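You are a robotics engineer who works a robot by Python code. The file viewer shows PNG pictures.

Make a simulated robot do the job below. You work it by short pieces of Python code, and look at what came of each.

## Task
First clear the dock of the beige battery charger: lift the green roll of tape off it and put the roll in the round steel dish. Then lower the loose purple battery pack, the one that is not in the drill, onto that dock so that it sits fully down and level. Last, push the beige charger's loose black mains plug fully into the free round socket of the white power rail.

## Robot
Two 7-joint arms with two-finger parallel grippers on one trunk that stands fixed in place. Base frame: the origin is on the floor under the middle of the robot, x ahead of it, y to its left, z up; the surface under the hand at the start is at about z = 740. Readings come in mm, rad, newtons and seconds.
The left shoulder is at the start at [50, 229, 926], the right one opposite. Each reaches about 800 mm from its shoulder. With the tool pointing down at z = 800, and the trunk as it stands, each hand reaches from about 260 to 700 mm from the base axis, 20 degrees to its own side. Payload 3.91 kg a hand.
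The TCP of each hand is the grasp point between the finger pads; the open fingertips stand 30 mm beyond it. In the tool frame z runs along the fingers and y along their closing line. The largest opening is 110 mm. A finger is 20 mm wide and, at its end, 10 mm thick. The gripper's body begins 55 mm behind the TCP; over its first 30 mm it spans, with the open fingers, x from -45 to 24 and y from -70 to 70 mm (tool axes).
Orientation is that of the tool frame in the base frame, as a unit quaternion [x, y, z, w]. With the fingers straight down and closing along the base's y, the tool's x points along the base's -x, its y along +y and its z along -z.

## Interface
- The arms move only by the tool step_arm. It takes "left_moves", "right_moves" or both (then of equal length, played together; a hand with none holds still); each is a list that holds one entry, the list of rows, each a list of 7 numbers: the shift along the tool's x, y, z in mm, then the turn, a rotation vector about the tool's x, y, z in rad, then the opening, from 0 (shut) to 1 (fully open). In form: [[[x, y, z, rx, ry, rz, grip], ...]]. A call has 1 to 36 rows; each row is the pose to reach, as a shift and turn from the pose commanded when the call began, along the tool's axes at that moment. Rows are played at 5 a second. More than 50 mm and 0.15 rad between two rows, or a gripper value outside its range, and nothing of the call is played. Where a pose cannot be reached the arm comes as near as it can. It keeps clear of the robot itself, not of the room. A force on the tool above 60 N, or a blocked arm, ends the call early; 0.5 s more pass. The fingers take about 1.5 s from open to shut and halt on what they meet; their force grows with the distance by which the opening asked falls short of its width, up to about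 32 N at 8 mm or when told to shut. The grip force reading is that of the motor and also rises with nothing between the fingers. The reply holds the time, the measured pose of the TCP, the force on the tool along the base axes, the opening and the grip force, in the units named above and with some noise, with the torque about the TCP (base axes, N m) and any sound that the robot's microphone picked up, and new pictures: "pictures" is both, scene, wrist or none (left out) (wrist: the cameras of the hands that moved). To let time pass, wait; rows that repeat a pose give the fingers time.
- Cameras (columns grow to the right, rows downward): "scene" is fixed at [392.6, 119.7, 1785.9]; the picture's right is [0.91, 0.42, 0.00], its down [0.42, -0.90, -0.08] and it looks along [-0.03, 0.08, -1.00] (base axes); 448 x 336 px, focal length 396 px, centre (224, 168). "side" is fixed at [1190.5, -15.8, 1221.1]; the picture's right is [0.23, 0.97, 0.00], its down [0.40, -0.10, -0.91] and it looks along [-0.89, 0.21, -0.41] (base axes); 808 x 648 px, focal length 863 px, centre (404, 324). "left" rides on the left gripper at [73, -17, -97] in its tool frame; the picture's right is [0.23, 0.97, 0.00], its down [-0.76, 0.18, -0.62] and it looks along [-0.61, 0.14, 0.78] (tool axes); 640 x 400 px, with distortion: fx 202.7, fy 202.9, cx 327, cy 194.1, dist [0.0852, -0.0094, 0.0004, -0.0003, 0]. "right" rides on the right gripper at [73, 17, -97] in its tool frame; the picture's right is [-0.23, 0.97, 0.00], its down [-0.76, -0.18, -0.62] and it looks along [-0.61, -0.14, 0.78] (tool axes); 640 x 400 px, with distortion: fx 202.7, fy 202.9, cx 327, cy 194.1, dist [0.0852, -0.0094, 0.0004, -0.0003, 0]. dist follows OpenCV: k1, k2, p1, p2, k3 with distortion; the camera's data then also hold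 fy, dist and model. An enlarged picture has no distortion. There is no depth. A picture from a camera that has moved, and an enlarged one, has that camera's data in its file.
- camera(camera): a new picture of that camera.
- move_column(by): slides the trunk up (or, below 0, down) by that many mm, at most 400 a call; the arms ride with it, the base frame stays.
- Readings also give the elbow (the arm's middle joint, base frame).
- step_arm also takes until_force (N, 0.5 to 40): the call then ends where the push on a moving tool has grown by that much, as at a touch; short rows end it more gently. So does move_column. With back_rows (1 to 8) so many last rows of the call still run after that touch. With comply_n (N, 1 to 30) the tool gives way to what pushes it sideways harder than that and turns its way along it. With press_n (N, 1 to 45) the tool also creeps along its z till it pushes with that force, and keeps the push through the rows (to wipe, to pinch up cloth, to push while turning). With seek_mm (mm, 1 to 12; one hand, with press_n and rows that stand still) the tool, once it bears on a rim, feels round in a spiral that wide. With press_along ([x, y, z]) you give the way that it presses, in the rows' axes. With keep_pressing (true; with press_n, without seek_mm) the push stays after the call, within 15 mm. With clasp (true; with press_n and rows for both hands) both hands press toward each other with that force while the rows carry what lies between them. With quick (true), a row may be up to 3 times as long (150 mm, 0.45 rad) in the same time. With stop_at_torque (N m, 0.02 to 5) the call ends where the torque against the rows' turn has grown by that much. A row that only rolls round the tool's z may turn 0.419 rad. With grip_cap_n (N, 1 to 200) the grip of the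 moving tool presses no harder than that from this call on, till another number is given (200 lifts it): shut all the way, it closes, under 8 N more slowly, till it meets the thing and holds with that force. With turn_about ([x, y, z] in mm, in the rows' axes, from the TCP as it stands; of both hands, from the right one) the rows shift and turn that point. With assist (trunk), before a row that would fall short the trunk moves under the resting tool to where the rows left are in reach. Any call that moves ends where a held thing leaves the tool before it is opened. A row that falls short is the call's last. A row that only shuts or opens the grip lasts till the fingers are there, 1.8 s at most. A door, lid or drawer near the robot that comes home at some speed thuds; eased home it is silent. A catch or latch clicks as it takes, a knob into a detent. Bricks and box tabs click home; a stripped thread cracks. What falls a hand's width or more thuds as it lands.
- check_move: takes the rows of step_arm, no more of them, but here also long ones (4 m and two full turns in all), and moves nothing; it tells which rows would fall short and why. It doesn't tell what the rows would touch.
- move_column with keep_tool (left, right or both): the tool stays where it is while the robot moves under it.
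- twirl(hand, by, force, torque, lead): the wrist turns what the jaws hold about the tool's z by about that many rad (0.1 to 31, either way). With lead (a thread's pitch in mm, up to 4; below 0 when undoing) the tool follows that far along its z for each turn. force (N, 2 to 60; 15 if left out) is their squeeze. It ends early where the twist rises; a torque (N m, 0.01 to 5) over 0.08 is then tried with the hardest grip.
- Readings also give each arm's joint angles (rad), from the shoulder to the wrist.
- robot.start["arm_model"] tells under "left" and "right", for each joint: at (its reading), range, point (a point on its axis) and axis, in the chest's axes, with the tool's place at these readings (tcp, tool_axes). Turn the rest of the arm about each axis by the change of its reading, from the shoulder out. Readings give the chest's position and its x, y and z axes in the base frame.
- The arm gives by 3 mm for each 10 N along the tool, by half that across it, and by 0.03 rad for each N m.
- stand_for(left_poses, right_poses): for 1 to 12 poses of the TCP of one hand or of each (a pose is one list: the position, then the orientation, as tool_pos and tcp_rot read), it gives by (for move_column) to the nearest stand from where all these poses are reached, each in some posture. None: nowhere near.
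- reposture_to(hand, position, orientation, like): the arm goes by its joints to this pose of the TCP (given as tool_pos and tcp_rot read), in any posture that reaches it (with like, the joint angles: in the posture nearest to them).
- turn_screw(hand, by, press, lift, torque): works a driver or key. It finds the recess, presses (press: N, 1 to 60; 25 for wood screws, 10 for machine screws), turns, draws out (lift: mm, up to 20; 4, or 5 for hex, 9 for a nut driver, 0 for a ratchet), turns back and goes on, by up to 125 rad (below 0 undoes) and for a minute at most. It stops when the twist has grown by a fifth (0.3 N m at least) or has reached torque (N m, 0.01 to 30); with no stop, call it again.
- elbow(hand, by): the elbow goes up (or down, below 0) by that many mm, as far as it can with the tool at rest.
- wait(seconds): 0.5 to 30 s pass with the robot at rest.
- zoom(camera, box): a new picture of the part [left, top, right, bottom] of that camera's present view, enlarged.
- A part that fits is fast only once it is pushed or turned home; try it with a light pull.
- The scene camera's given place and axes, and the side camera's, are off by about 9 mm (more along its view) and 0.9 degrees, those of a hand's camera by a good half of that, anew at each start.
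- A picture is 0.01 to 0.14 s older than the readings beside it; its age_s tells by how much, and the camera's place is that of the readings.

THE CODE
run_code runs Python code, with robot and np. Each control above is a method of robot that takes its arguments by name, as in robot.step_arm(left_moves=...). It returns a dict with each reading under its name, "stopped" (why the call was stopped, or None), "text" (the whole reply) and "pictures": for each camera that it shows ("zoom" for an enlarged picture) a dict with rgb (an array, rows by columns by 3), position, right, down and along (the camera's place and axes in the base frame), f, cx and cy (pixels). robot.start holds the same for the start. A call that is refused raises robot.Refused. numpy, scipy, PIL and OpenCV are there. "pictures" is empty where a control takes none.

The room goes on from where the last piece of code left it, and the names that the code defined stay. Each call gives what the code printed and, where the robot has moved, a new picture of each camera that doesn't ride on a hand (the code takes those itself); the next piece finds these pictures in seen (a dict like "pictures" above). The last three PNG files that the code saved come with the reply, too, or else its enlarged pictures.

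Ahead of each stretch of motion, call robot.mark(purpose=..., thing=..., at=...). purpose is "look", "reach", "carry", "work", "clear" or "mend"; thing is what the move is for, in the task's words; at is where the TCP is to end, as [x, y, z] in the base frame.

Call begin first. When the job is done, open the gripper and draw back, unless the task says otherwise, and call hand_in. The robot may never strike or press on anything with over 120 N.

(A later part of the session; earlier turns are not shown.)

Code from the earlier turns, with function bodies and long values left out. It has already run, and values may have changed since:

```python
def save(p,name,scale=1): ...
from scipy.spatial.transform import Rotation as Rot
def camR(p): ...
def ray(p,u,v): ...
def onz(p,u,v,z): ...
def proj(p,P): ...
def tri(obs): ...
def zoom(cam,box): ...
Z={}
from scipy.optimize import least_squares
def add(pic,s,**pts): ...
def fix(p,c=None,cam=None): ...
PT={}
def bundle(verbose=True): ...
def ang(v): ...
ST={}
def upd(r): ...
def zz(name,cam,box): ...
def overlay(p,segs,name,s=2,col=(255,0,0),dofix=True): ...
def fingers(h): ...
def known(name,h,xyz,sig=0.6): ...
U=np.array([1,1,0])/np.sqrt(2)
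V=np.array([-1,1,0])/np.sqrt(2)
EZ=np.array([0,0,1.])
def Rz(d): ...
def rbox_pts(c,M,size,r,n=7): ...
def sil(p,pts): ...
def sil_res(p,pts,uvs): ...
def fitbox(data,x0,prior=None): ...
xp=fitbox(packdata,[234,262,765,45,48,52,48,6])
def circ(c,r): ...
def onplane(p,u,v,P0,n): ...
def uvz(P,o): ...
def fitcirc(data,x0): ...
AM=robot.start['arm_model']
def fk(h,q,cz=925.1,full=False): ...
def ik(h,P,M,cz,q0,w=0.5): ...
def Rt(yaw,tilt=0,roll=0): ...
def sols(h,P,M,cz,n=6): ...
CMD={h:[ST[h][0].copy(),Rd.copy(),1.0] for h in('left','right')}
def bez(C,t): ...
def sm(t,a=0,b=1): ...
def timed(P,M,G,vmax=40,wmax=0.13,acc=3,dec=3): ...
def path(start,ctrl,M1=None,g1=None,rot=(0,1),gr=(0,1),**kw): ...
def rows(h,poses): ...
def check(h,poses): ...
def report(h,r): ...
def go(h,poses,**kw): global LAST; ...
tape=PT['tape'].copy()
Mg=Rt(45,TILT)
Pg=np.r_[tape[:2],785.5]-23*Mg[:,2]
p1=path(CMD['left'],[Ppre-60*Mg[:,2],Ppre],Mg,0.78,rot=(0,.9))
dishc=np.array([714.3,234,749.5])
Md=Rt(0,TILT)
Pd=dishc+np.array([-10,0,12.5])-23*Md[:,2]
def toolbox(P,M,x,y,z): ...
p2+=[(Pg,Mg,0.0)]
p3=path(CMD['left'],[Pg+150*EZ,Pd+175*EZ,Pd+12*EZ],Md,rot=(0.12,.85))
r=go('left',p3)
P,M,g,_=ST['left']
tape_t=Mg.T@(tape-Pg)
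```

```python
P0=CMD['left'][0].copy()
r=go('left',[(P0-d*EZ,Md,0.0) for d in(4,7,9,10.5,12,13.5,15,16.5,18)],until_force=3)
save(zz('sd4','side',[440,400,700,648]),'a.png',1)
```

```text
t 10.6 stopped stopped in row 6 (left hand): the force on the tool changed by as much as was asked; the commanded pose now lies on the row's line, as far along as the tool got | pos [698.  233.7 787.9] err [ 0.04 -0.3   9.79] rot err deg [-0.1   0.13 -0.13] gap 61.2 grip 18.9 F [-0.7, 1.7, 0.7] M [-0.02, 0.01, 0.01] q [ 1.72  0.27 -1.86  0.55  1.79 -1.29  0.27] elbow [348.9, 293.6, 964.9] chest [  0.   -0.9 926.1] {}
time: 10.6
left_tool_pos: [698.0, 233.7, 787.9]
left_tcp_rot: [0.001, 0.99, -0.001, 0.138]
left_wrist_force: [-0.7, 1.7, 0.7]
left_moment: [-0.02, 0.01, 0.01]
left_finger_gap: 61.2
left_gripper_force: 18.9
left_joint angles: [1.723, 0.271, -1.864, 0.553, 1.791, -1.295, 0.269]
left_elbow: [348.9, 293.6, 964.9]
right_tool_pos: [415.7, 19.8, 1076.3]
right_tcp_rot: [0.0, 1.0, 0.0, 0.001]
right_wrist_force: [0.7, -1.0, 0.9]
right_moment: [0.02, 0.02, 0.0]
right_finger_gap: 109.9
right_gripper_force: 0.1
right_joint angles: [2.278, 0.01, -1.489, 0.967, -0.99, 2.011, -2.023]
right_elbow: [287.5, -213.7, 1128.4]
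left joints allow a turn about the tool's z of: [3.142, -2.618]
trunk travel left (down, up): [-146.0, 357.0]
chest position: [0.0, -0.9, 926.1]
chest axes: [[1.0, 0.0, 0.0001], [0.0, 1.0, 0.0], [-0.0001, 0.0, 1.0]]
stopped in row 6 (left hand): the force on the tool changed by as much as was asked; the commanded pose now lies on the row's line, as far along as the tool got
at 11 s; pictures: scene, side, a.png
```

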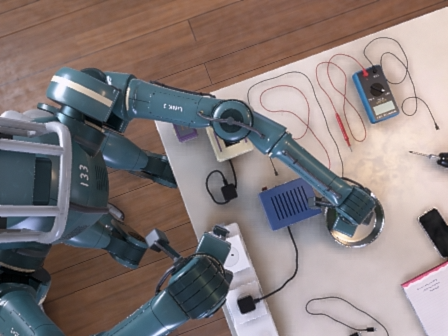

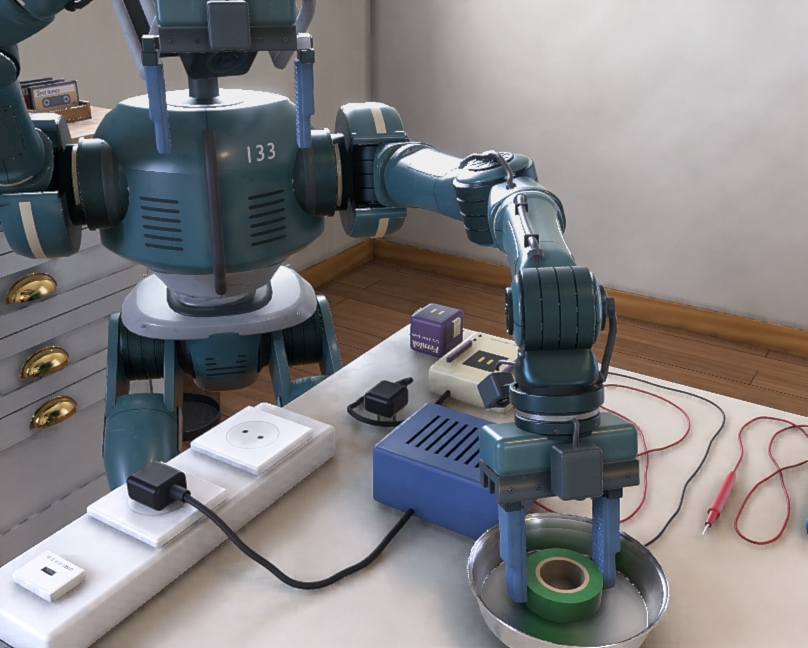

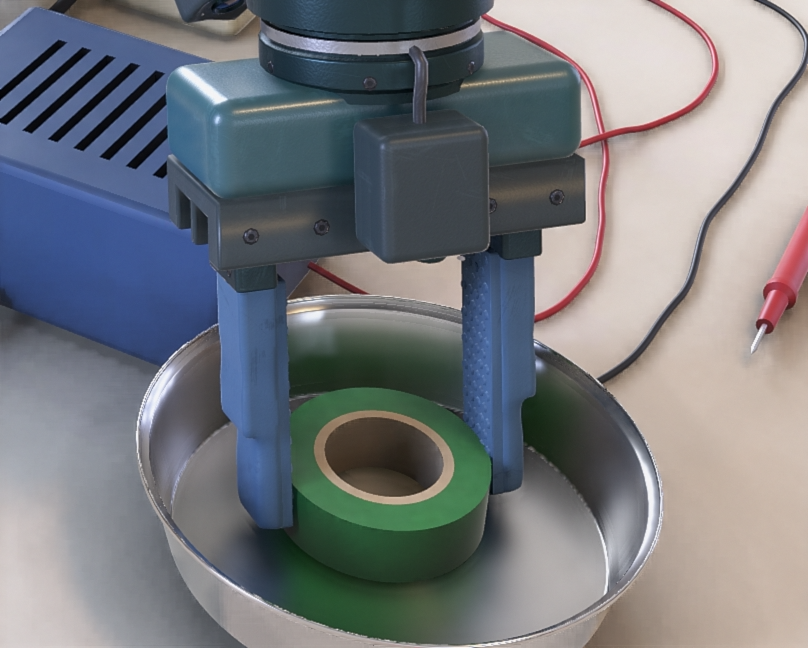

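```python
pc=np.array([231.5,262.8,763.2]); dock=np.array([346.6,289.6,773.3])
D=27; H=15
Mp=Rt(-45,90); Mq=Rt(-45,90,180)
Ppick=np.r_[(pc+D*V)[:2],738.3+H]; Pplace=np.r_[(dock+D*V)[:2],773.3+50-H]
def ikc(h,P,M,cz,q0,j,val):
    rg=np.array(AM[h]['range'])
    def f(q):
        p,m=fk(h,q,cz); return np.r_[p-P,300*Rot.from_matrix(m@M.T).as_rotvec(),100*(q[j]-val)]
    s=least_squares(f,q0,max_nfev=60); return s.x,np.linalg.norm(s.fun)
for cz in(1076,1126,1176):
    for q7 in(-0.2,0.1,0.4,0.7):
        q,e=ikc('left',Ppick+70*V+20*EZ,Mp,cz,np.array([-0.6,0.8,-.5,1.7,0,1.14,q7]),6,q7)
        qa,ea=ikc('left',Ppick,Mp,cz,q,6,q7)
        qb,eb=ikc('left',Pplace,Mq,cz,qa-np.r_[np.zeros(6),np.pi],6,q7-np.pi)
        print(cz,q,round(e,1),'|',qa,fk('left',qa,cz,True)[2][3].round(),'|',qb,round(eb,1),fk('left',qb,cz,True)[2][3].round())
    for P in([402,160.5,790],[402,160.5,870],[467,15.6,815]):
        print('  right',ik('right',np.array(P),Rt(-45),cz,ST['right'][3],w=2))
```

```text
1076 [-1.87  1.47  0.3   1.91  0.72  1.33 -0.2 ] 0.0 | [-0.81  1.42 -0.59  1.96  0.75  1.09 -0.2 ] [  19.  534. 1024.] | [-1.24  2.04 -0.18  1.97  1.28  1.38 -3.34] 0.0 [ 186.  507. 1102.]
1076 [-1.54  1.16  0.22  1.91  0.39  1.15  0.1 ] 0.0 | [-1.14  1.14 -0.07  1.96  0.39  0.93  0.1 ] [ -61.  510. 1003.] | [-1.13  1.51  0.1   1.97  0.8   0.91 -3.04] 0.0 [  43.  539. 1051.]
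1076 [-1.41  0.9   0.31  1.91  0.07  1.09  0.4 ] 0.0 | [-1.13  0.9   0.09  1.96  0.05  0.88  0.4 ] [-114.  473.  977.] | [-0.98  1.25  0.13  1.97  0.42  0.75 -2.74] 0.0 [ -18.  524. 1006.]
1076 [-1.28  0.65  0.41  1.91 -0.25  1.11  0.7 ] 0.0 | [-1.08  0.68  0.22  1.96 -0.29  0.91  0.7 ] [-152.  427.  947.] | [-0.9   1.05  0.2   1.97  0.07  0.7  -2.44] 0.0 [-56. 500. 967.]
  right (array([ 1.42, -0.26, -1.71,  1.15, -1.67,  1.42, -0.93]), np.float64(0.023653910453482096))
  right (array([ 1.64, -0.25, -1.71,  1.21, -1.45,  1.45, -0.91]), np.float64(0.023128372192969156))
  right (array([ 1.55,  0.16, -1.77,  1.42, -1.56,  1.37, -1.09]), np.float64(0.00515277194319377))
1126 [-0.54  1.42 -1.04  1.73  0.73  1.36 -0.2 ] 0.0 | [-0.29  1.31 -1.14  1.77  0.75  1.15 -0.2 ] [  30.  524. 1030.] | [ 1.54  1.12 -3.    1.81  1.26  1.38 -3.34] 0.0 [ 186.  507. 1102.]
1126 [-1.17  1.14 -0.14  1.73  0.36  1.18  0.1 ] 0.0 | [-0.85  1.08 -0.36  1.77  0.36  0.98  0.1 ] [ -51.  499. 1012.] | [-0.18  1.4  -0.89  1.81  0.74  0.94 -3.04] 0.0 [  50.  532. 1057.]
1126 [-1.18  0.87  0.11  1.73  0.01  1.13  0.4 ] 0.0 | [-0.94  0.85 -0.07  1.77 -0.01  0.94  0.4 ] [-105.  460.  988.] | [-0.67  1.17 -0.2   1.81  0.34  0.8  -2.74] 0.0 [ -12.  513. 1017.]
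1126 [-1.1   0.6   0.3   1.73 -0.34  1.18  0.7 ] 0.0 | [-0.93  0.6   0.13  1.77 -0.39  0.99  0.7 ] [-142.  406.  958.] | [-0.71  0.97  0.01  1.81 -0.03  0.77 -2.44] 0.0 [-50. 484. 980.]
  right (array([ 1.28, -0.28, -1.71,  1.07, -1.79,  1.39, -0.97]), np.float64(0.025505608870024357))
  right (array([ 1.5 , -0.26, -1.71,  1.18, -1.59,  1.43, -0.91]), np.float64(0.023192356403604283))
  right (array([ 1.42,  0.15, -1.76,  1.37, -1.67,  1.34, -1.11]), np.float64(0.005063121969402842))
1176 [-0.12  1.28 -1.49  1.53  0.77  1.42 -0.2 ] 0.0 | [-0.03  1.18 -1.44  1.55  0.79  1.23 -0.2 ] [  48.  507. 1038.] | [ 1.25  1.02 -2.82  1.62  1.33  1.47 -3.34] 0.0 [ 204.  489. 1105.]
1176 [-0.85  1.08 -0.44  1.53  0.35  1.23  0.1 ] 0.0 | [-0.61  1.   -0.59  1.55  0.34  1.06  0.1 ] [ -38.  484. 1022.] | [ 0.03  1.27 -1.14  1.62  0.71  1.01 -3.04] 0.0 [  61.  520. 1067.]
1176 [-0.96  0.81 -0.05  1.53 -0.05  1.19  0.4 ] 0.0 | [-0.77  0.77 -0.2   1.55 -0.07  1.03  0.4 ] [ -92.  442. 1000.] | [-0.46  1.08 -0.42  1.62  0.28  0.88 -2.74] 0.0 [  -2.  498. 1030.]
1176 [-0.93  0.53  0.24  1.53 -0.45  1.27  0.7 ] 0.0 | [-0.78  0.5   0.09  1.55 -0.49  1.1   0.7 ] [-127.  380.  970.] | [-0.57  0.86 -0.12  1.62 -0.13  0.86 -2.44] 0.0 [-43. 463. 994.]
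  right (array([ 1.15, -0.31, -1.71,  0.95, -1.9 ,  1.34, -1.03]), np.float64(0.030132738710660585))
  right (array([ 1.36, -0.27, -1.71,  1.12, -1.72,  1.41, -0.94]), np.float64(0.0241947943863487))
  right (array([ 1.3 ,  0.12, -1.75,  1.28, -1.78,  1.3 , -1.14]), np.float64(0.005233879083258471))
at 11 s; pictures: none, as the robot has not moved
```

```python
P0=CMD['left'][0].copy()
robot.mark(purpose='clear',thing='green roll of tape',at=(P0+230*EZ).round(1).tolist())
r=go('left',[(P0,Md,0.78)])
if r['left_finger_gap']>75:
    r=robot.move_column(by=230,keep_tool='right'); upd(r); print(r['text'])
    CMD['left'][0]=ST['left'][0].copy()
save(zz('sd5','side',[440,400,700,648]),'a.png',1)
```

```text
t 11.3 stopped None | pos [698.  233.5 787.7] err [ 0.  -0.2 -0.2] rot err deg [-0.11  0.13 -0.02] gap 86.0 grip 0.0 F [0.1, 0.1, -0.6] M [0.0, 0.0, -0.02] q [ 1.72  0.27 -1.87  0.56  1.79 -1.29  0.27] elbow [348.9, 293.6, 964.9] chest [  0.   -0.9 926.1] {'left_mean force': [-0.08, 0.04, 0.3], 'right_mean force': [-0.16, -0.15, 0.28]}
time: 15.2
left_tool_pos: [697.7, 233.6, 1016.0]
left_tcp_rot: [0.0, 0.99, -0.001, 0.138]
left_wrist_force: [0.0, -0.2, 0.3]
left_moment: [0.01, 0.04, 0.02]
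left_finger_gap: 86.0
left_gripper_force: 0.1
left_joint angles: [1.721, 0.271, -1.866, 0.553, 1.791, -1.293, 0.271]
left_elbow: [351.0, 293.6, 1195.3]
right_tool_pos: [415.1, 21.3, 1075.7]
right_tcp_rot: [0.0, 1.0, 0.0, 0.001]
right_wrist_force: [-0.7, -1.2, -0.2]
right_moment: [-0.02, 0.01, -0.01]
right_finger_gap: 109.9
right_gripper_force: 0.0
right_joint angles: [1.946, 0.194, -1.672, 1.587, -1.203, 1.541, -1.775]
right_elbow: [336.1, -267.9, 1264.7]
trunk travel left (down, up): [-376.0, 127.0]
chest position: [-0.3, 0.2, 1156.1]
chest axes: [[1.0, 0.0, 0.0001], [0.0, 1.0, 0.0], [-0.0001, 0.0, 1.0]]
at 15 s; pictures: scene, side, a.png
```

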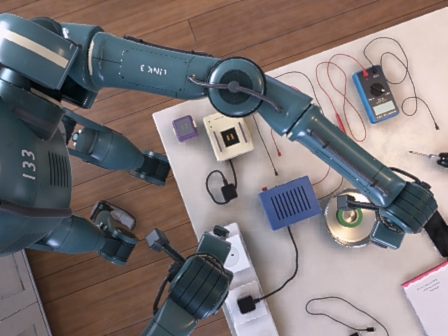

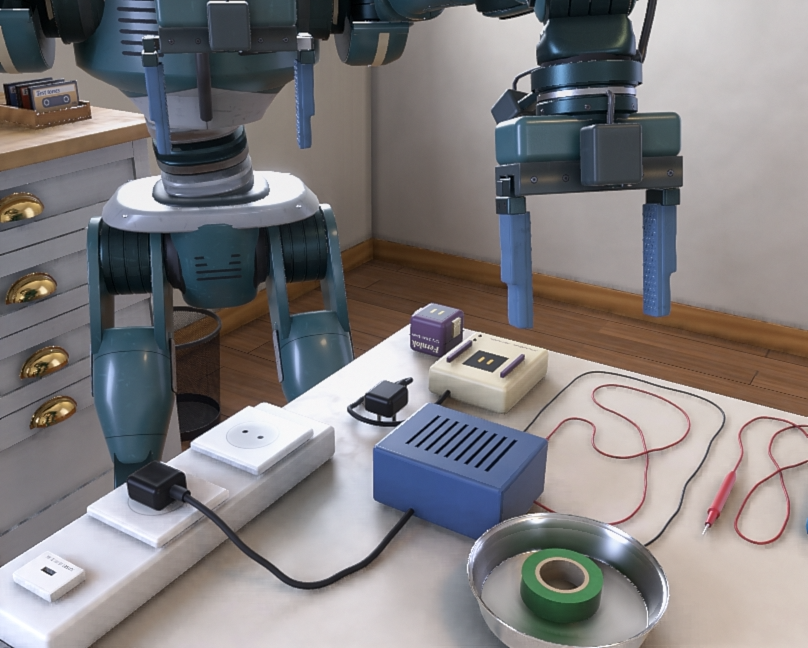

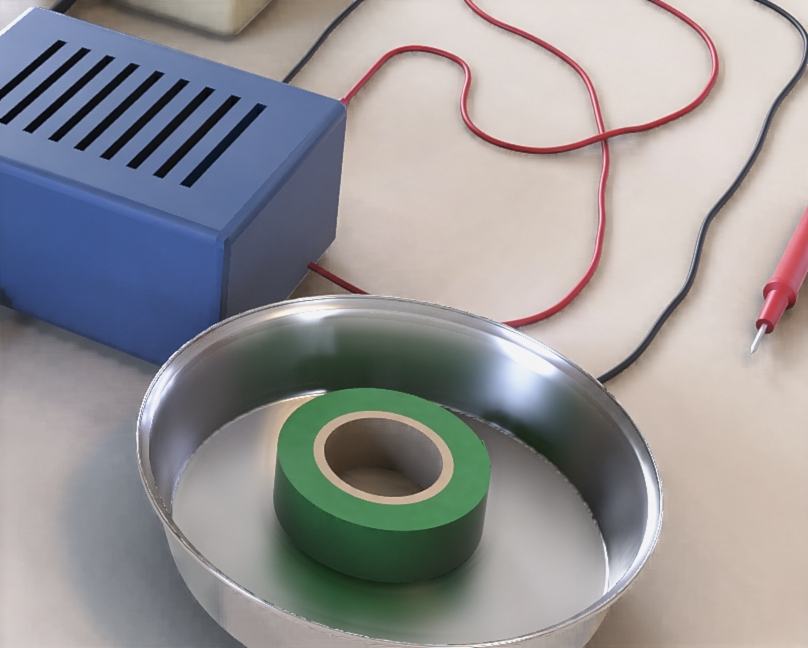

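```python
cz=ST['chest'][2]
sq=[dock+a*20*U+b*22*V for a,b in[(-1,-1),(1,-1),(1,1),(-1,1),(-1,-1)]]
overlay(zz('sd_dock2','side',[400,290,560,418]),[sq,[dock]],'a.png',1.5)
overlay(zz('sc_dock2','scene',[165,100,261,172]),[sq,[dock]],'b.png',2)
Pp0=Ppick+55*V+8*EZ
q1,e=ikc('left',Pp0,Mp,cz,np.array([-0.9,0.9,-.2,1.6,0.1,1.2,.3]),6,0.3); print(q1,e)
q0=ST['left'][3]
HANDPTS=np.array([[x,y,z] for x,ys,z in[(10,60,30),(-10,60,30),(24,70,-55),(-45,20,-55),(-24,70,-55),(45,45,-140),(-45,45,-140)] for y in(-ys,ys)]+[[95,-20,-90],[75,-17,-85],[100,-20,-115]])
def clr(P,M):
    W=P+HANDPTS@M.T; dv=(W-pc)@V-74.5; dz=W[:,2]-738.3
    return np.min(np.where((dv>0)&(dz>0),np.hypot(dv,dz),np.maximum(dv,dz)))
for t in np.linspace(0,1,16):
    P,M,J=fk('left',q0+(q1-q0)*t,cz,True); print(P.round(),M[:,2],'table clr',round(clr(P,M)),'elbow',J[3].round())
a1=path(CMD['left'],[np.array([520,400,990.]),Pp0+90*V+90*EZ,Pp0],Mp,rot=(0,.9))
a2=path(a1[-1],[Ppick],vmax=40)
a3=path(a2[-1],[Ppick+120*EZ],vmax=60)
a4=[(Ppick+120*EZ+(Pplace-Ppick-60*EZ)*t,Rt(-45,90,180*t),0.78) for t in np.linspace(.1,1,8)]+[(Pplace,Mq,.78)]
print(len(a1)); check('left',a1+a2[-1:]+a3[-1:]+a4)
```

```text
[-0.96  0.91 -0.15  1.59  0.09  1.14  0.3 ] 2.7685775829094635e-13
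[ 698.  235. 1016.] [ 0.28 -0.   -0.96] table clr 246 elbow [ 351.  293. 1196.]
[698. 224. 926.] [ 0.3  -0.06 -0.95] table clr 153 elbow [ 351.  306. 1144.]
[685. 214. 845.] [ 0.33 -0.13 -0.93] table clr 69 elbow [ 341.  318. 1094.]
[664. 206. 775.] [ 0.38 -0.2  -0.9 ] table clr -4 elbow [ 322.  331. 1047.]
[637. 202. 717.] [ 0.44 -0.25 -0.86] table clr -65 elbow [ 296.  343. 1004.]
[604. 204. 671.] [ 0.5  -0.3  -0.81] table clr -113 elbow [262. 356. 968.]
[569. 211. 637.] [ 0.58 -0.33 -0.75] table clr -148 elbow [224. 369. 940.]
[531. 225. 614.] [ 0.65 -0.34 -0.68] table clr -170 elbow [181. 381. 919.]
[490. 243. 602.] [ 0.73 -0.34 -0.6 ] table clr -180 elbow [137. 393. 907.]
[448. 264. 602.] [ 0.79 -0.34 -0.51] table clr -178 elbow [ 92. 406. 904.]
[404. 285. 611.] [ 0.84 -0.34 -0.42] table clr -165 elbow [ 49. 417. 909.]
[358. 303. 629.] [ 0.87 -0.37 -0.33] table clr -133 elbow [  9. 429. 922.]
[313. 317. 655.] [ 0.88 -0.42 -0.24] table clr -97 elbow [-27. 440. 942.]
[267. 324. 687.] [ 0.86 -0.49 -0.15] table clr -67 elbow [-57. 451. 967.]
[220. 325. 723.] [ 0.8  -0.59 -0.07] table clr -30 elbow [-80. 462. 997.]
[174. 321. 761.] [ 0.71 -0.71 -0.  ] table clr 13 elbow [ -97.  471. 1029.]
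20
31 rows: left hand would fall short: row 29 (row 29: joint 4 at its end (1 is at the shoulder); short by 10.0 mm and 4.276 rad; another posture of the arm reaches the last pose; with assist the robot looks for a place from which the rows are in reach)
at 15 s; pictures: scene, side, a.png, b.png
```

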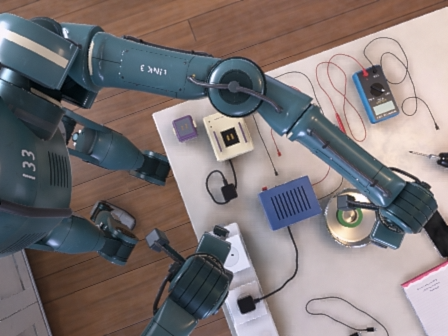

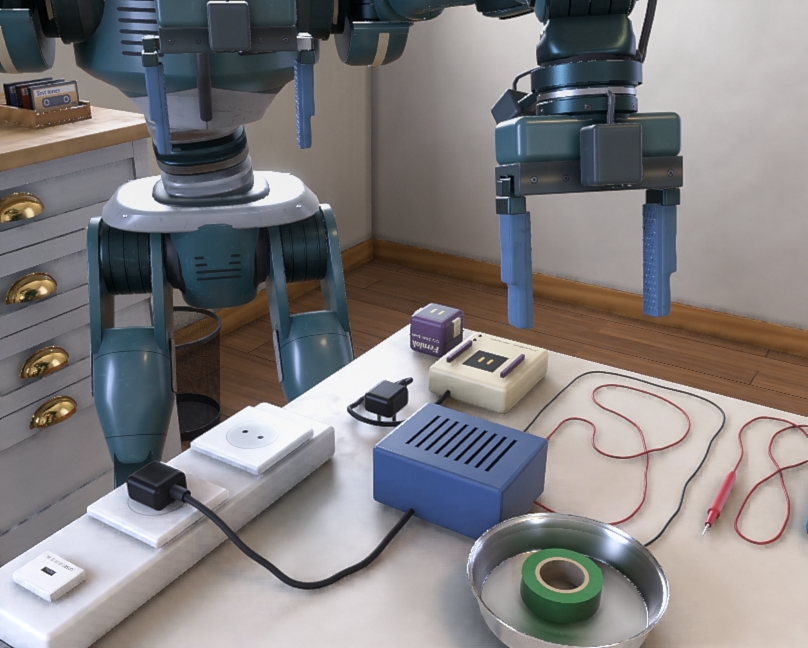

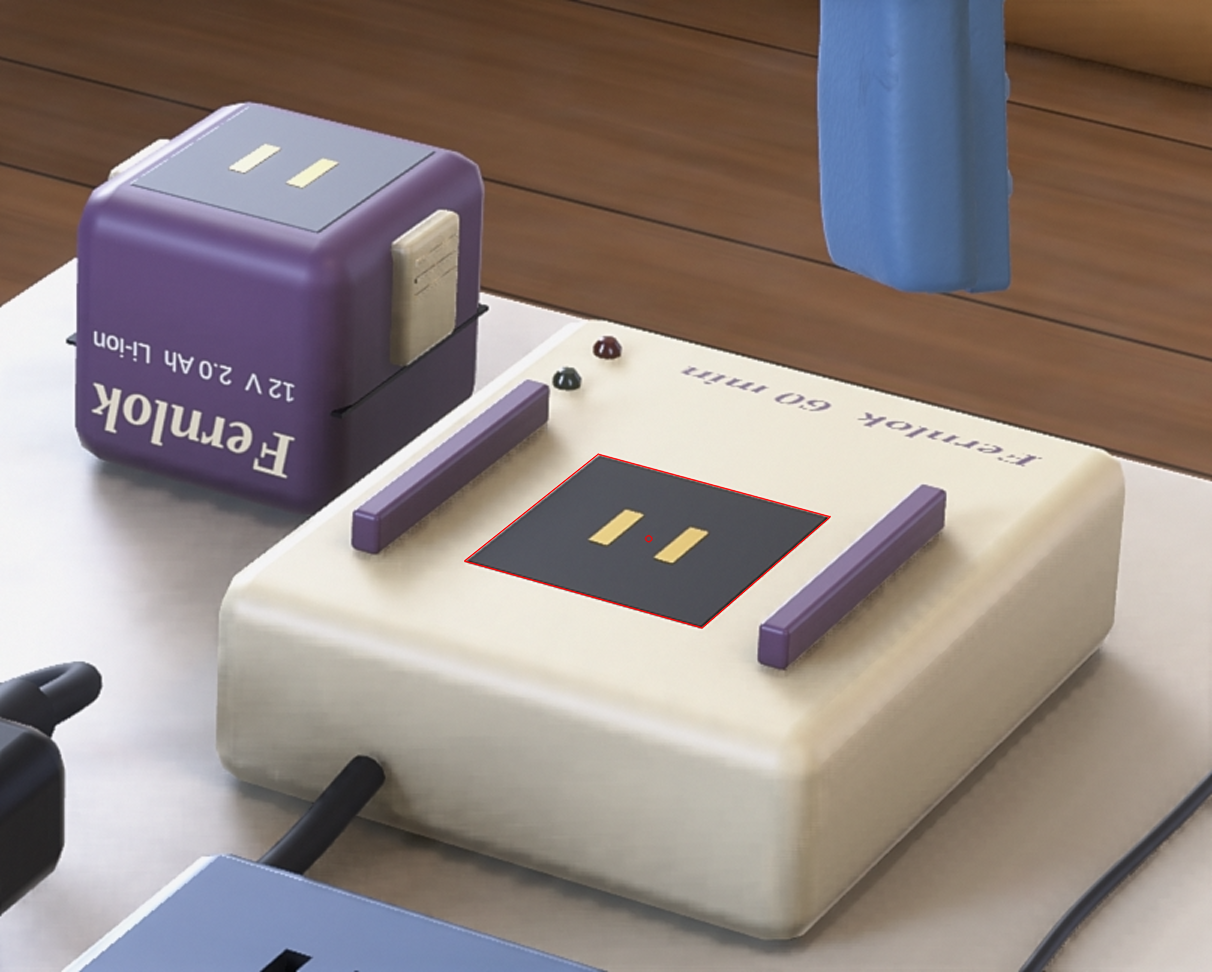

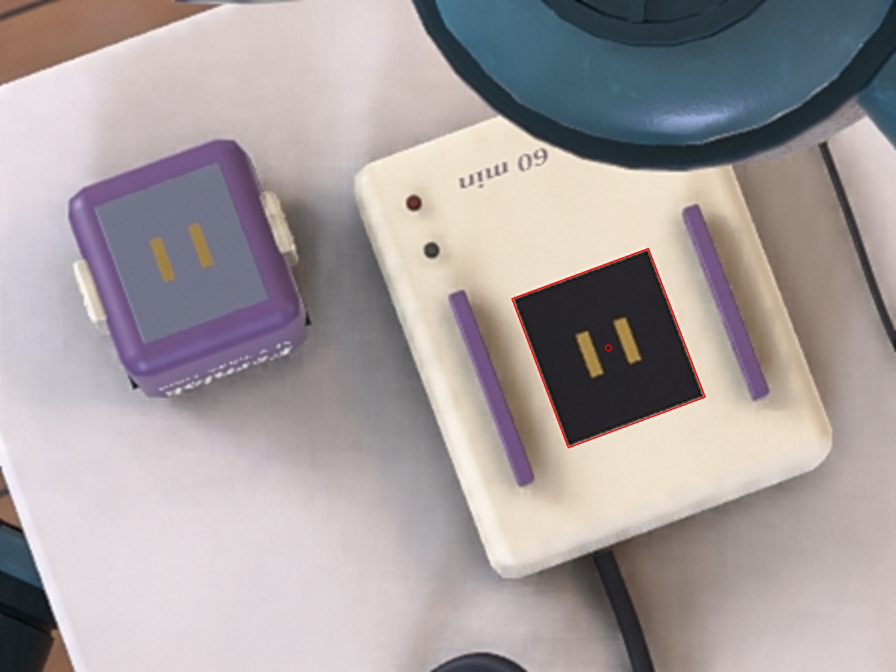

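```python
def rows(h,poses):
    P0,M0,_=CMD[h]; out=[]; prev=np.zeros(3)
    for P,M,g in poses:
        rv=Rot.from_matrix(M0.T@M).as_rotvec(); n=np.linalg.norm(rv)
        if n>1e-6:
            alt=rv*(1-2*np.pi/n)
            if np.linalg.norm(alt-prev)<np.linalg.norm(rv-prev): rv=alt
        prev=rv; out.append([float(a) for a in np.r_[M0.T@(P-P0),rv,np.clip(g,0,1)]])
    return out
print([(p[0].round().tolist(),round(clr(p[0],p[1]))) for p in a1+a2])
for sg in(1,-1):
    a4=[(Ppick+120*EZ+(Pplace-Ppick-60*EZ)*t,Rt(-45,90,sg*180*t),0.78) for t in np.linspace(.1,1,10)]+[(Pplace,Mq,.78)]
    check('left',a1+a2[-1:]+a3[-1:]+a4)
def jac(h,q,cz):
    P,M=fk(h,q,cz); J=np.zeros((6,7))
    for i in range(7):
        d=np.zeros(7); d[i]=1e-5; p,m=fk(h,q+d,cz); J[:,i]=np.r_[p-P,300*Rot.from_matrix(m@M.T).as_rotvec()]/1e-5
    return P,M,J
def track(h,q,poses,cz,show=1):
    q=q.copy(); rg=np.array(AM[h]['range'])
    for n,(P,M,g) in enumerate(poses):
        for it in range(12):
            p,m,J=jac(h,q,cz); e=np.r_[P-p,300*Rot.from_matrix(M@m.T).as_rotvec()]
            dq=J.T@np.linalg.solve(J@J.T+25*np.eye(6),e); q=np.clip(q+dq*min(1,.05/np.abs(dq).max()),rg[:,0],rg[:,1])
        if n%show==0 or n==len(poses)-1: print(n,q,fk(h,q,cz,True)[2][3].round(),np.linalg.norm(e).round(1))
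    return q
a4=[(Ppick+120*EZ+(Pplace-Ppick-60*EZ)*t,Rt(-45,90,180*t),0.78) for t in np.linspace(.1,1,10)]+[(Pplace,Mq,.78)]
track('left',q0,a1+a2+a3+a4,cz,2)
```

```text
[([691.0, 239.0, 1015.0], 245), ([675.0, 253.0, 1012.0], 242), ([648.0, 272.0, 1007.0], 236), ([616.0, 291.0, 1000.0], 228), ([582.0, 307.0, 992.0], 219), ([548.0, 321.0, 983.0], 209), ([514.0, 332.0, 973.0], 198), ([479.0, 342.0, 962.0], 187), ([444.0, 350.0, 950.0], 176), ([409.0, 356.0, 938.0], 164), ([374.0, 361.0, 924.0], 153), ([339.0, 364.0, 910.0], 140), ([305.0, 365.0, 895.0], 122), ([271.0, 365.0, 878.0], 110), ([238.0, 363.0, 860.0], 101), ([207.0, 358.0, 838.0], 85), ([181.0, 350.0, 813.0], 64), ([167.0, 336.0, 786.0], 37), ([170.0, 325.0, 768.0], 20), ([174.0, 321.0, 761.0], 13), ([179.0, 315.0, 760.0], 12), ([193.0, 301.0, 757.0], 9), ([207.0, 288.0, 754.0], 6), ([212.0, 282.0, 753.0], 5)]
33 rows: left hand would fall short: row 32 (row 32: joint 7 at its end (1 is at the shoulder); short by 4.0 mm and 0.105 rad; another posture of the arm reaches the last pose; with assist the robot looks for a place from which the rows are in reach)
33 rows: every row is in reach
0 [ 1.74  0.33 -1.88  0.66  1.78 -1.28  0.32] [ 347.  310. 1200.] 0.0
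2 [ 1.8   0.6  -1.91  1.09  1.71 -1.19  0.46] [ 311.  387. 1211.] 0.0
4 [ 1.86  0.92 -1.96  1.54  1.58 -1.05  0.56] [ 246.  464. 1206.] 0.0
6 [ 1.86  1.25 -1.99  1.88  1.4  -0.87  0.57] [ 164.  517. 1182.] 0.0
8 [ 1.81  1.58 -2.04  2.13  1.27 -0.64  0.42] [  65.  539. 1151.] 0.0
10 [ 1.7   1.89 -2.14  2.23  1.52 -0.31 -0.15] [ -29.  529. 1135.] 0.0
12 [ 2.06  2.37 -2.46  2.18  2.11 -0.57 -1.19] [-132.  454. 1043.] 0.0
14 [ 2.09  2.57 -2.53  2.    2.43 -0.92 -1.8 ] [-163.  407. 1017.] 18.1
16 [ 2.1   2.57 -2.57  1.77  2.62 -1.2  -2.21] [-160.  407. 1013.] 71.8
18 [ 2.18  2.57 -2.57  1.68  2.57 -1.24 -2.31] [-148.  407.  997.] 137.4
20 [ 2.22  2.57 -2.57  1.69  2.54 -1.22 -2.3 ] [-143.  407.  990.] 153.6
22 [ 2.26  2.57 -2.57  1.75  2.5  -1.12 -2.28] [-135.  407.  981.] 185.7
24 [ 2.26  2.57 -2.57  1.8   2.49 -1.08 -2.25] [-136.  407.  982.] 184.3
26 [ 2.12  2.57 -2.57  2.    2.55 -0.99 -2.17] [-158.  407. 1010.] 116.4
28 [ 2.02  2.57 -2.57  2.11  2.62 -0.93 -2.16] [-172.  407. 1031.] 76.8
30 [ 2.13  2.57 -2.57  2.09  2.52 -0.94 -2.66] [-157.  407. 1008.] 75.5
32 [ 2.26  2.57 -2.57  2.06  2.38 -0.97 -3.  ] [-136.  407.  982.] 61.1
34 [ 2.4   2.57 -2.57  2.06  2.16 -1.04 -3.  ] [-110.  407.  958.] 134.2
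36 [ 2.49  2.57 -2.57  2.07  1.99 -1.07 -3.  ] [-91. 407. 944.] 265.4
38 [ 2.54  2.57 -2.57  2.1   1.85 -1.06 -3.  ] [-79. 407. 937.] 408.0
39 [ 2.56  2.57 -2.57  2.07  1.81 -1.03 -3.  ] [-75. 407. 934.] 412.7
at 15 s; pictures: scene, side
```

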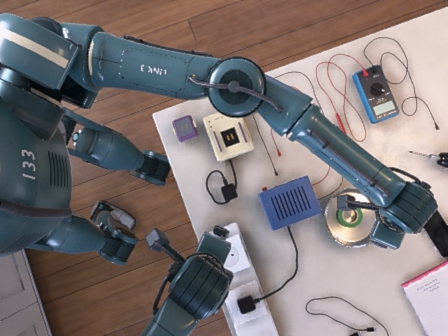

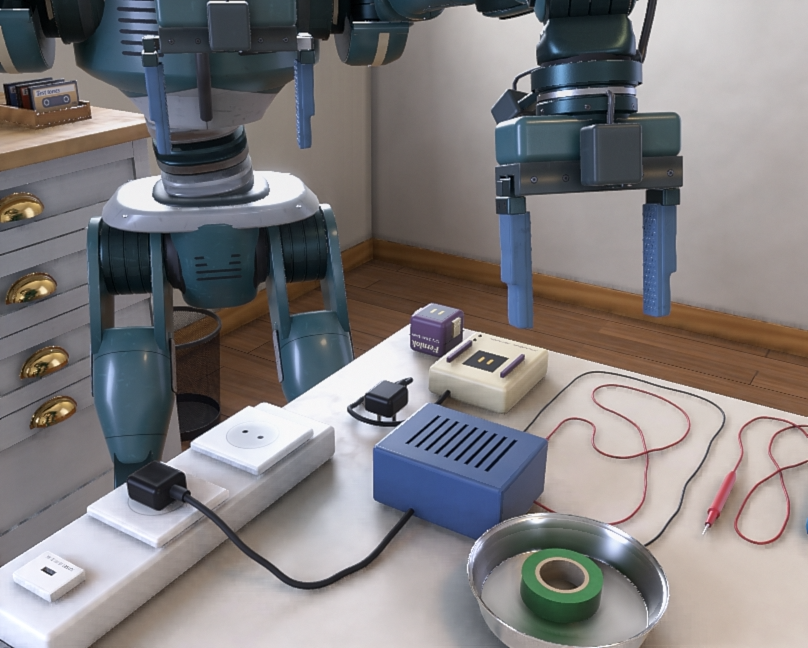

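```python
Pp0=Ppick+70*V+22*EZ
def tail(sg): return [(Ppick+30*V,Mp,.78),(Ppick,Mp,.78),(Ppick+120*EZ,Mp,.78)]+[(Ppick+120*EZ+(Pplace-Ppick-60*EZ)*t,Rt(-45,90,sg*180*t),0.78) for t in np.linspace(.1,1,8)]+[(Pplace,Mq,.78)]
for c1,c2,rot in[([520,400,990],(70,90),(0,.9)),([500,350,990],(70,90),(0,.9)),([500,350,960],(70,70),(0,.8)),([520,400,940],(60,70),(0,1)),([520,330,940],(60,80),(0,.7))]:
    a1=path(CMD['left'],[np.array(c1,float),Pp0+c2[0]*V+c2[1]*EZ,Pp0],Mp,rot=rot)
    print(c1,c2,rot,len(a1),'min clr',[round(clr(p[0],p[1])) for p in a1[-8:]])
    for sg in(-1,1): check('left',a1+tail(sg))
```

```text
[520, 400, 990] (70, 90) (0, 0.9) 19 min clr [135, 121, 114, 100, 80, 55, 35, 27]
31 rows: every row is in reach
31 rows: every row is in reach
[500, 350, 990] (70, 90) (0, 0.9) 19 min clr [134, 118, 110, 101, 81, 55, 35, 27]
31 rows: every row is in reach
31 rows: every row is in reach
[500, 350, 960] (70, 70) (0, 0.8) 19 min clr [106, 91, 87, 95, 78, 53, 34, 27]
31 rows: every row is in reach
31 rows: every row is in reach
[520, 400, 940] (60, 70) (0, 1) 19 min clr [115, 104, 93, 81, 67, 51, 34, 27]
31 rows: every row is in reach
31 rows: every row is in reach
[520, 330, 940] (60, 80) (0, 0.7) 20 min clr [77, 63, 66, 84, 78, 54, 35, 27]
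32 rows: every row is in reach
32 rows: every row is in reach
at 15 s; pictures: scene, side
```

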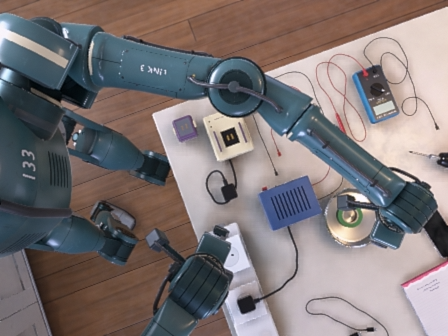

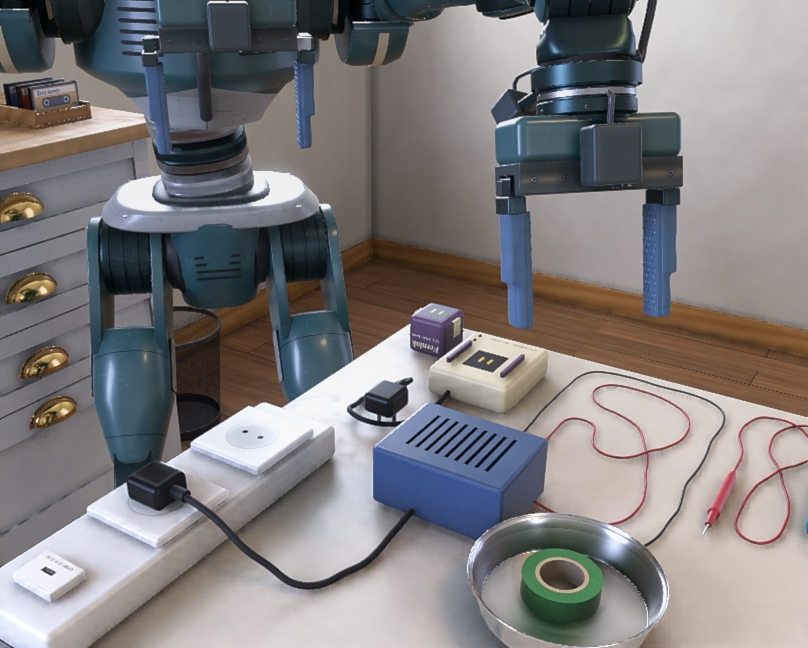

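```python
robot.mark(purpose='reach',thing='loose purple battery pack',at=Ppick.round(1).tolist())
a1=path(CMD['left'],[np.array([500,360,985.]),Pp0+70*V+90*EZ,Pp0],Mp,0.74,rot=(0,.9))
r=go('left',a1); print([l for l in r['text'].split('\n') if 'allow' in l or 'short' in l])
Z['l2']=robot.camera(camera='left')['pictures']['left']; Z['l2']['cam']='left'
PK=rbox_pts(pc,Rz(45),[52,56,50],8)
edge=[np.r_[(pc+74.5*V+t*U)[:2],738.3] for t in np.linspace(-69,150,20)]
overlay(Z['l2'],[sil(Z['l2'],PK),edge],'a.png',2)
overlay(zz('sd6','side',[390,230,590,410]),fingers('left')+[edge],'b.png',1.5)
```

```text
t 19.0 stopped None | pos [217.  359.4 861.7] err [54.09 28.01 86.4 ] rot err deg [3.65 8.59 4.72] gap 83.1 grip 0.0 F [0.2, -0.6, -0.2] M [0.01, 0.0, -0.02] q [ 1.98  2.56 -2.56  1.99  2.62 -0.93 -2.  ] elbow [-176.8, 409.4, 1042.2] chest [  -0.2    0.2 1156.4] {}
['left hand out of reach, approached as far as the arm can: row 15 (row 15: joint 2, 3 at its end (1 is at the shoulder); short by 11.0 mm and 0.035 rad)', "left joints allow a turn about the tool's z of: [0.873, -4.887]"]
at 19 s; pictures: scene, side, a.png, b.png
```

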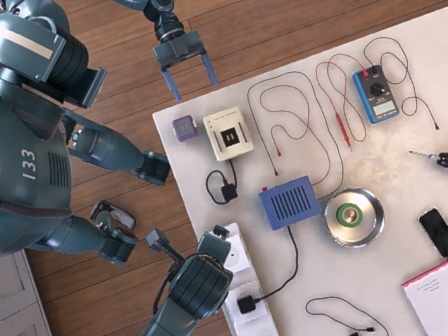

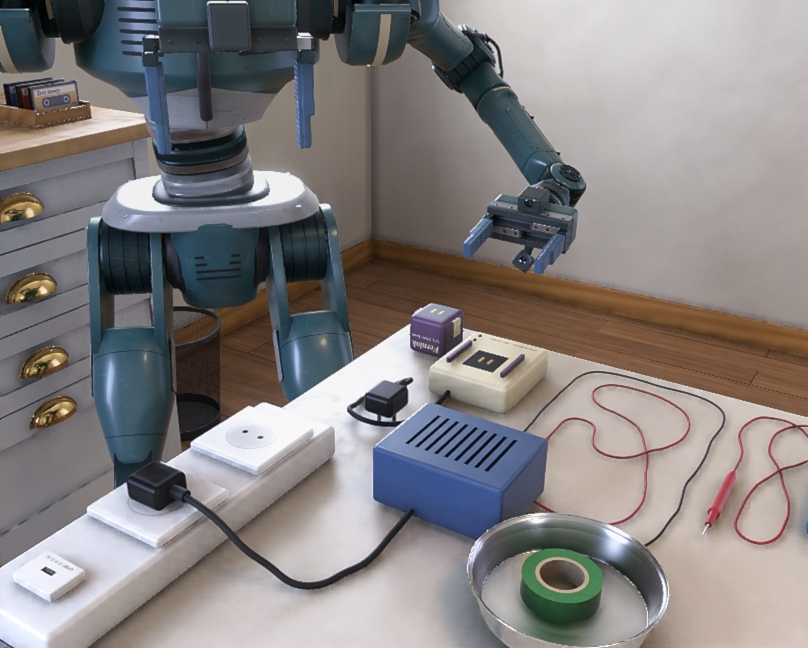

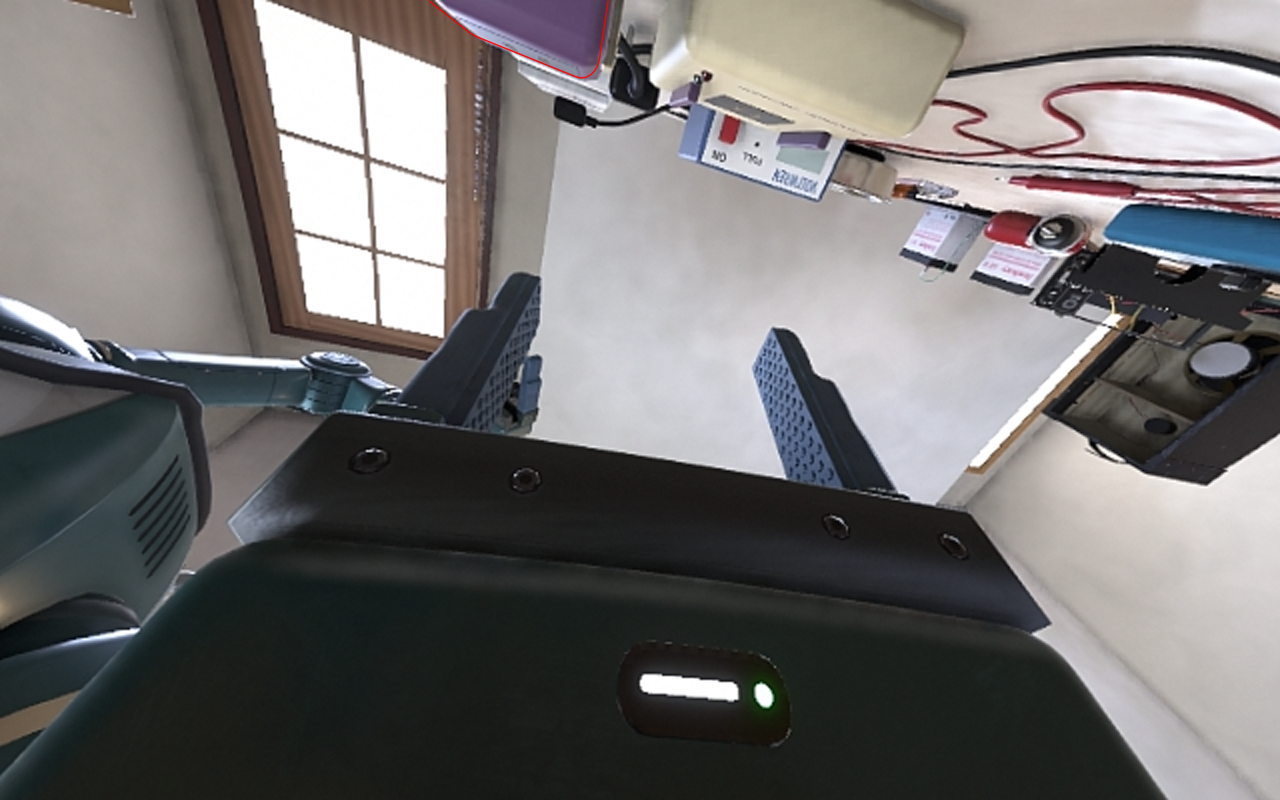

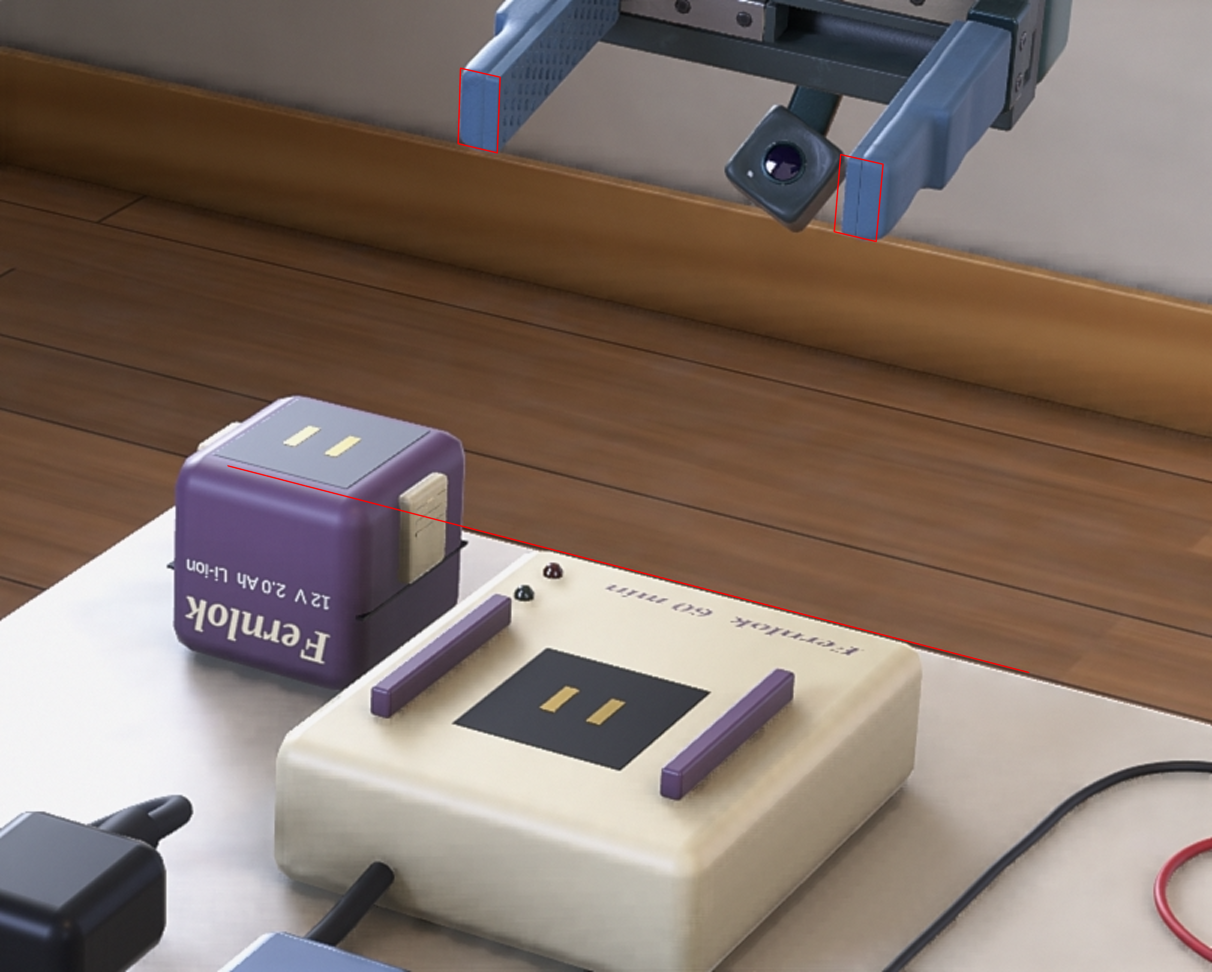

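```python
print(LAST['text'])
qc=ST['left'][3].copy(); rg=np.array(AM['left']['range'])
from scipy.optimize import minimize
def best_margin(P,M,cz,q0):
    def ceq(x):
        p,m=fk('left',x[:7],cz); return np.r_[(p-P)/300,Rot.from_matrix(m@M.T).as_rotvec()]
    s=minimize(lambda x:-x[7],np.r_[q0,0],constraints=[{'type':'eq','fun':ceq},{'type':'ineq','fun':lambda x:np.r_[x[:7]-rg[:,0]-x[7],rg[:,1]-x[:7]-x[7]]}],bounds=[(a-.9,a+.9) for a in q0]+[(-1,1)],method='SLSQP')
    return s.x
for c in(900,940,980,1020,1060):
    for nm,P,M,q in[('pre',Pp0,Mp,qc),('pick',Ppick,Mp,qc),('lift',Ppick+70*EZ+30*U,Mp,qc),('place',Pplace,Mq,qc+np.r_[np.zeros(6),np.pi])]:
        print(c,nm,best_margin(P,M,c,q))
print()
cands=[]
for q7,g in[(-0.35,[0.6,1.2,-2.1,1.6,1,1.5,-.3]),(-0.2,[-0.1,1.3,-1.5,1.6,.8,1.4,-.2]),(0.1,[-.9,1.1,-.4,1.6,.35,1.2,.1]),(-2.2,[-.9,.35,.35,1.6,2.4,-1.3,-2.2])]:
  for dz in(0,60):
    q1,e=ikc('left',Pp0+dz*EZ,Mp,cz,np.array(g),6,q7)
    S=[fk('left',qc+(q1-qc)*t,cz) for t in np.linspace(0,1,21)]; Ps=np.array([s[0] for s in S])
    print(q1,round(e,1),'len',np.linalg.norm(np.diff(Ps,axis=0),axis=1).sum().round(),'mid',Ps[10].round(),'minz',Ps[:,2].min().round(),'clr',min(round(clr(*s)) for s in S))
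```

```text
time: 19.0
left_tool_pos: [217.0, 359.4, 861.7]
left_tcp_rot: [0.243, 0.719, -0.242, 0.604]
left_wrist_force: [0.2, -0.6, -0.2]
left_moment: [0.01, 0.0, -0.02]
left_finger_gap: 83.1
left_gripper_force: 0.0
left_joint angles: [1.977, 2.564, -2.564, 1.986, 2.623, -0.934, -2.004]
left_elbow: [-176.8, 409.4, 1042.2]
left hand out of reach, approached as far as the arm can: row 15 (row 15: joint 2, 3 at its end (1 is at the shoulder); short by 11.0 mm and 0.035 rad)
right_tool_pos: [415.3, 21.3, 1076.1]
right_tcp_rot: [0.0, 1.0, 0.0, 0.001]
right_wrist_force: [-0.3, 0.6, 0.3]
right_moment: [-0.01, -0.03, 0.01]
right_finger_gap: 109.9
right_gripper_force: 0.1
right_joint angles: [1.948, 0.194, -1.672, 1.587, -1.203, 1.541, -1.775]
right_elbow: [336.1, -267.9, 1264.7]
left joints allow a turn about the tool's z of: [0.873, -4.887]
trunk travel left (down, up): [-376.0, 127.0]
chest position: [-0.2, 0.2, 1156.4]
chest axes: [[1.0, 0.0, -0.0001], [0.0, 1.0, 0.0], [0.0001, 0.0, 1.0]]
900 pre [ 1.49  2.7  -2.11  2.36  3.   -1.11 -2.08 -0.14]
900 pick [ 1.66  2.58 -2.3   2.47  2.87 -0.82 -2.05 -0.01]
900 lift [ 1.73  2.58 -1.97  2.51  2.88 -0.82 -1.68 -0.02]
900 place [ 2.07  2.25 -2.21  2.35  2.69 -0.6   1.65  0.17]
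940 pre [ 1.55  2.65 -2.26  2.29  2.95 -1.1  -2.16 -0.08]
940 pick [ 1.73  2.54 -2.46  2.37  2.84 -0.82 -2.14  0.02]
940 lift [ 1.74  2.55 -2.15  2.45  2.85 -0.82 -1.83  0.01]
940 place [ 2.13  2.28 -2.38  2.29  2.68 -0.63  1.53  0.19]
980 pre [ 1.63  2.6  -2.4   2.2   2.9  -1.09 -2.23 -0.04]
980 pick [ 1.88  2.59 -2.59  2.26  2.7  -0.87 -2.11 -0.03]
980 lift [ 1.78  2.53 -2.31  2.38  2.82 -0.82 -1.95  0.04]
980 place [ 2.12  2.24 -2.52  2.21  2.81 -0.63  1.27  0.05]
1020 pre [ 1.73  2.57 -2.53  2.09  2.87 -1.1  -2.3  -0.  ]
1020 pick [ 2.02  2.68 -2.68  2.14  2.56 -0.95 -2.08 -0.11]
1020 lift [ 1.85  2.5  -2.46  2.28  2.8  -0.84 -2.05  0.06]
1020 place [ 2.45  2.6  -2.6   2.12  2.27 -0.89  1.63 -0.04]
1060 pre [ 1.89  2.62 -2.62  1.97  2.75 -1.15 -2.27 -0.06]
1060 pick [ 2.12  2.74 -2.74  2.01  2.48 -1.03 -2.09 -0.17]
1060 lift [ 2.    2.58 -2.58  2.17  2.65 -0.91 -2.01 -0.02]
1060 place [ 2.49  2.66 -2.66  2.01  2.24 -0.96  1.53 -0.1 ]

[ 0.6   1.28 -2.38  1.62  0.98  1.56 -0.35] 0.0 len 541.0 mid [193. 566. 747.] minz 744.0 clr 1
[ 1.2   1.45 -2.93  1.85  0.9   1.49 -0.35] 0.0 len 409.0 mid [196. 485. 731.] minz 728.0 clr 10
[-0.25  1.35 -1.33  1.62  0.75  1.39 -0.2 ] 0.0 len 676.0 mid [229. 614. 812.] minz 763.0 clr -7
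[-1.27  1.48 -0.3   1.85  0.72  1.34 -0.2 ] 0.0 len 739.0 mid [271. 586. 859.] minz 798.0 clr 10
[-0.98  1.11 -0.31  1.62  0.35  1.21  0.1 ] 0.0 len 786.0 mid [330. 564. 832.] minz 763.0 clr -16
[-1.4   1.15  0.09  1.85  0.38  1.16  0.1 ] 0.0 len 754.0 mid [332. 512. 835.] minz 793.0 clr 7
[-0.9   0.31  0.48  1.62  2.42 -1.37 -2.2 ] 0.0 len 614.0 mid [321. 285. 885.] minz 775.0 clr -26
[-1.1   0.42  0.5   1.85  2.59 -1.23 -2.2 ] 0.0 len 567.0 mid [288. 263. 889.] minz 835.0 clr 7
at 19 s; pictures: none, as the robot has not moved
```

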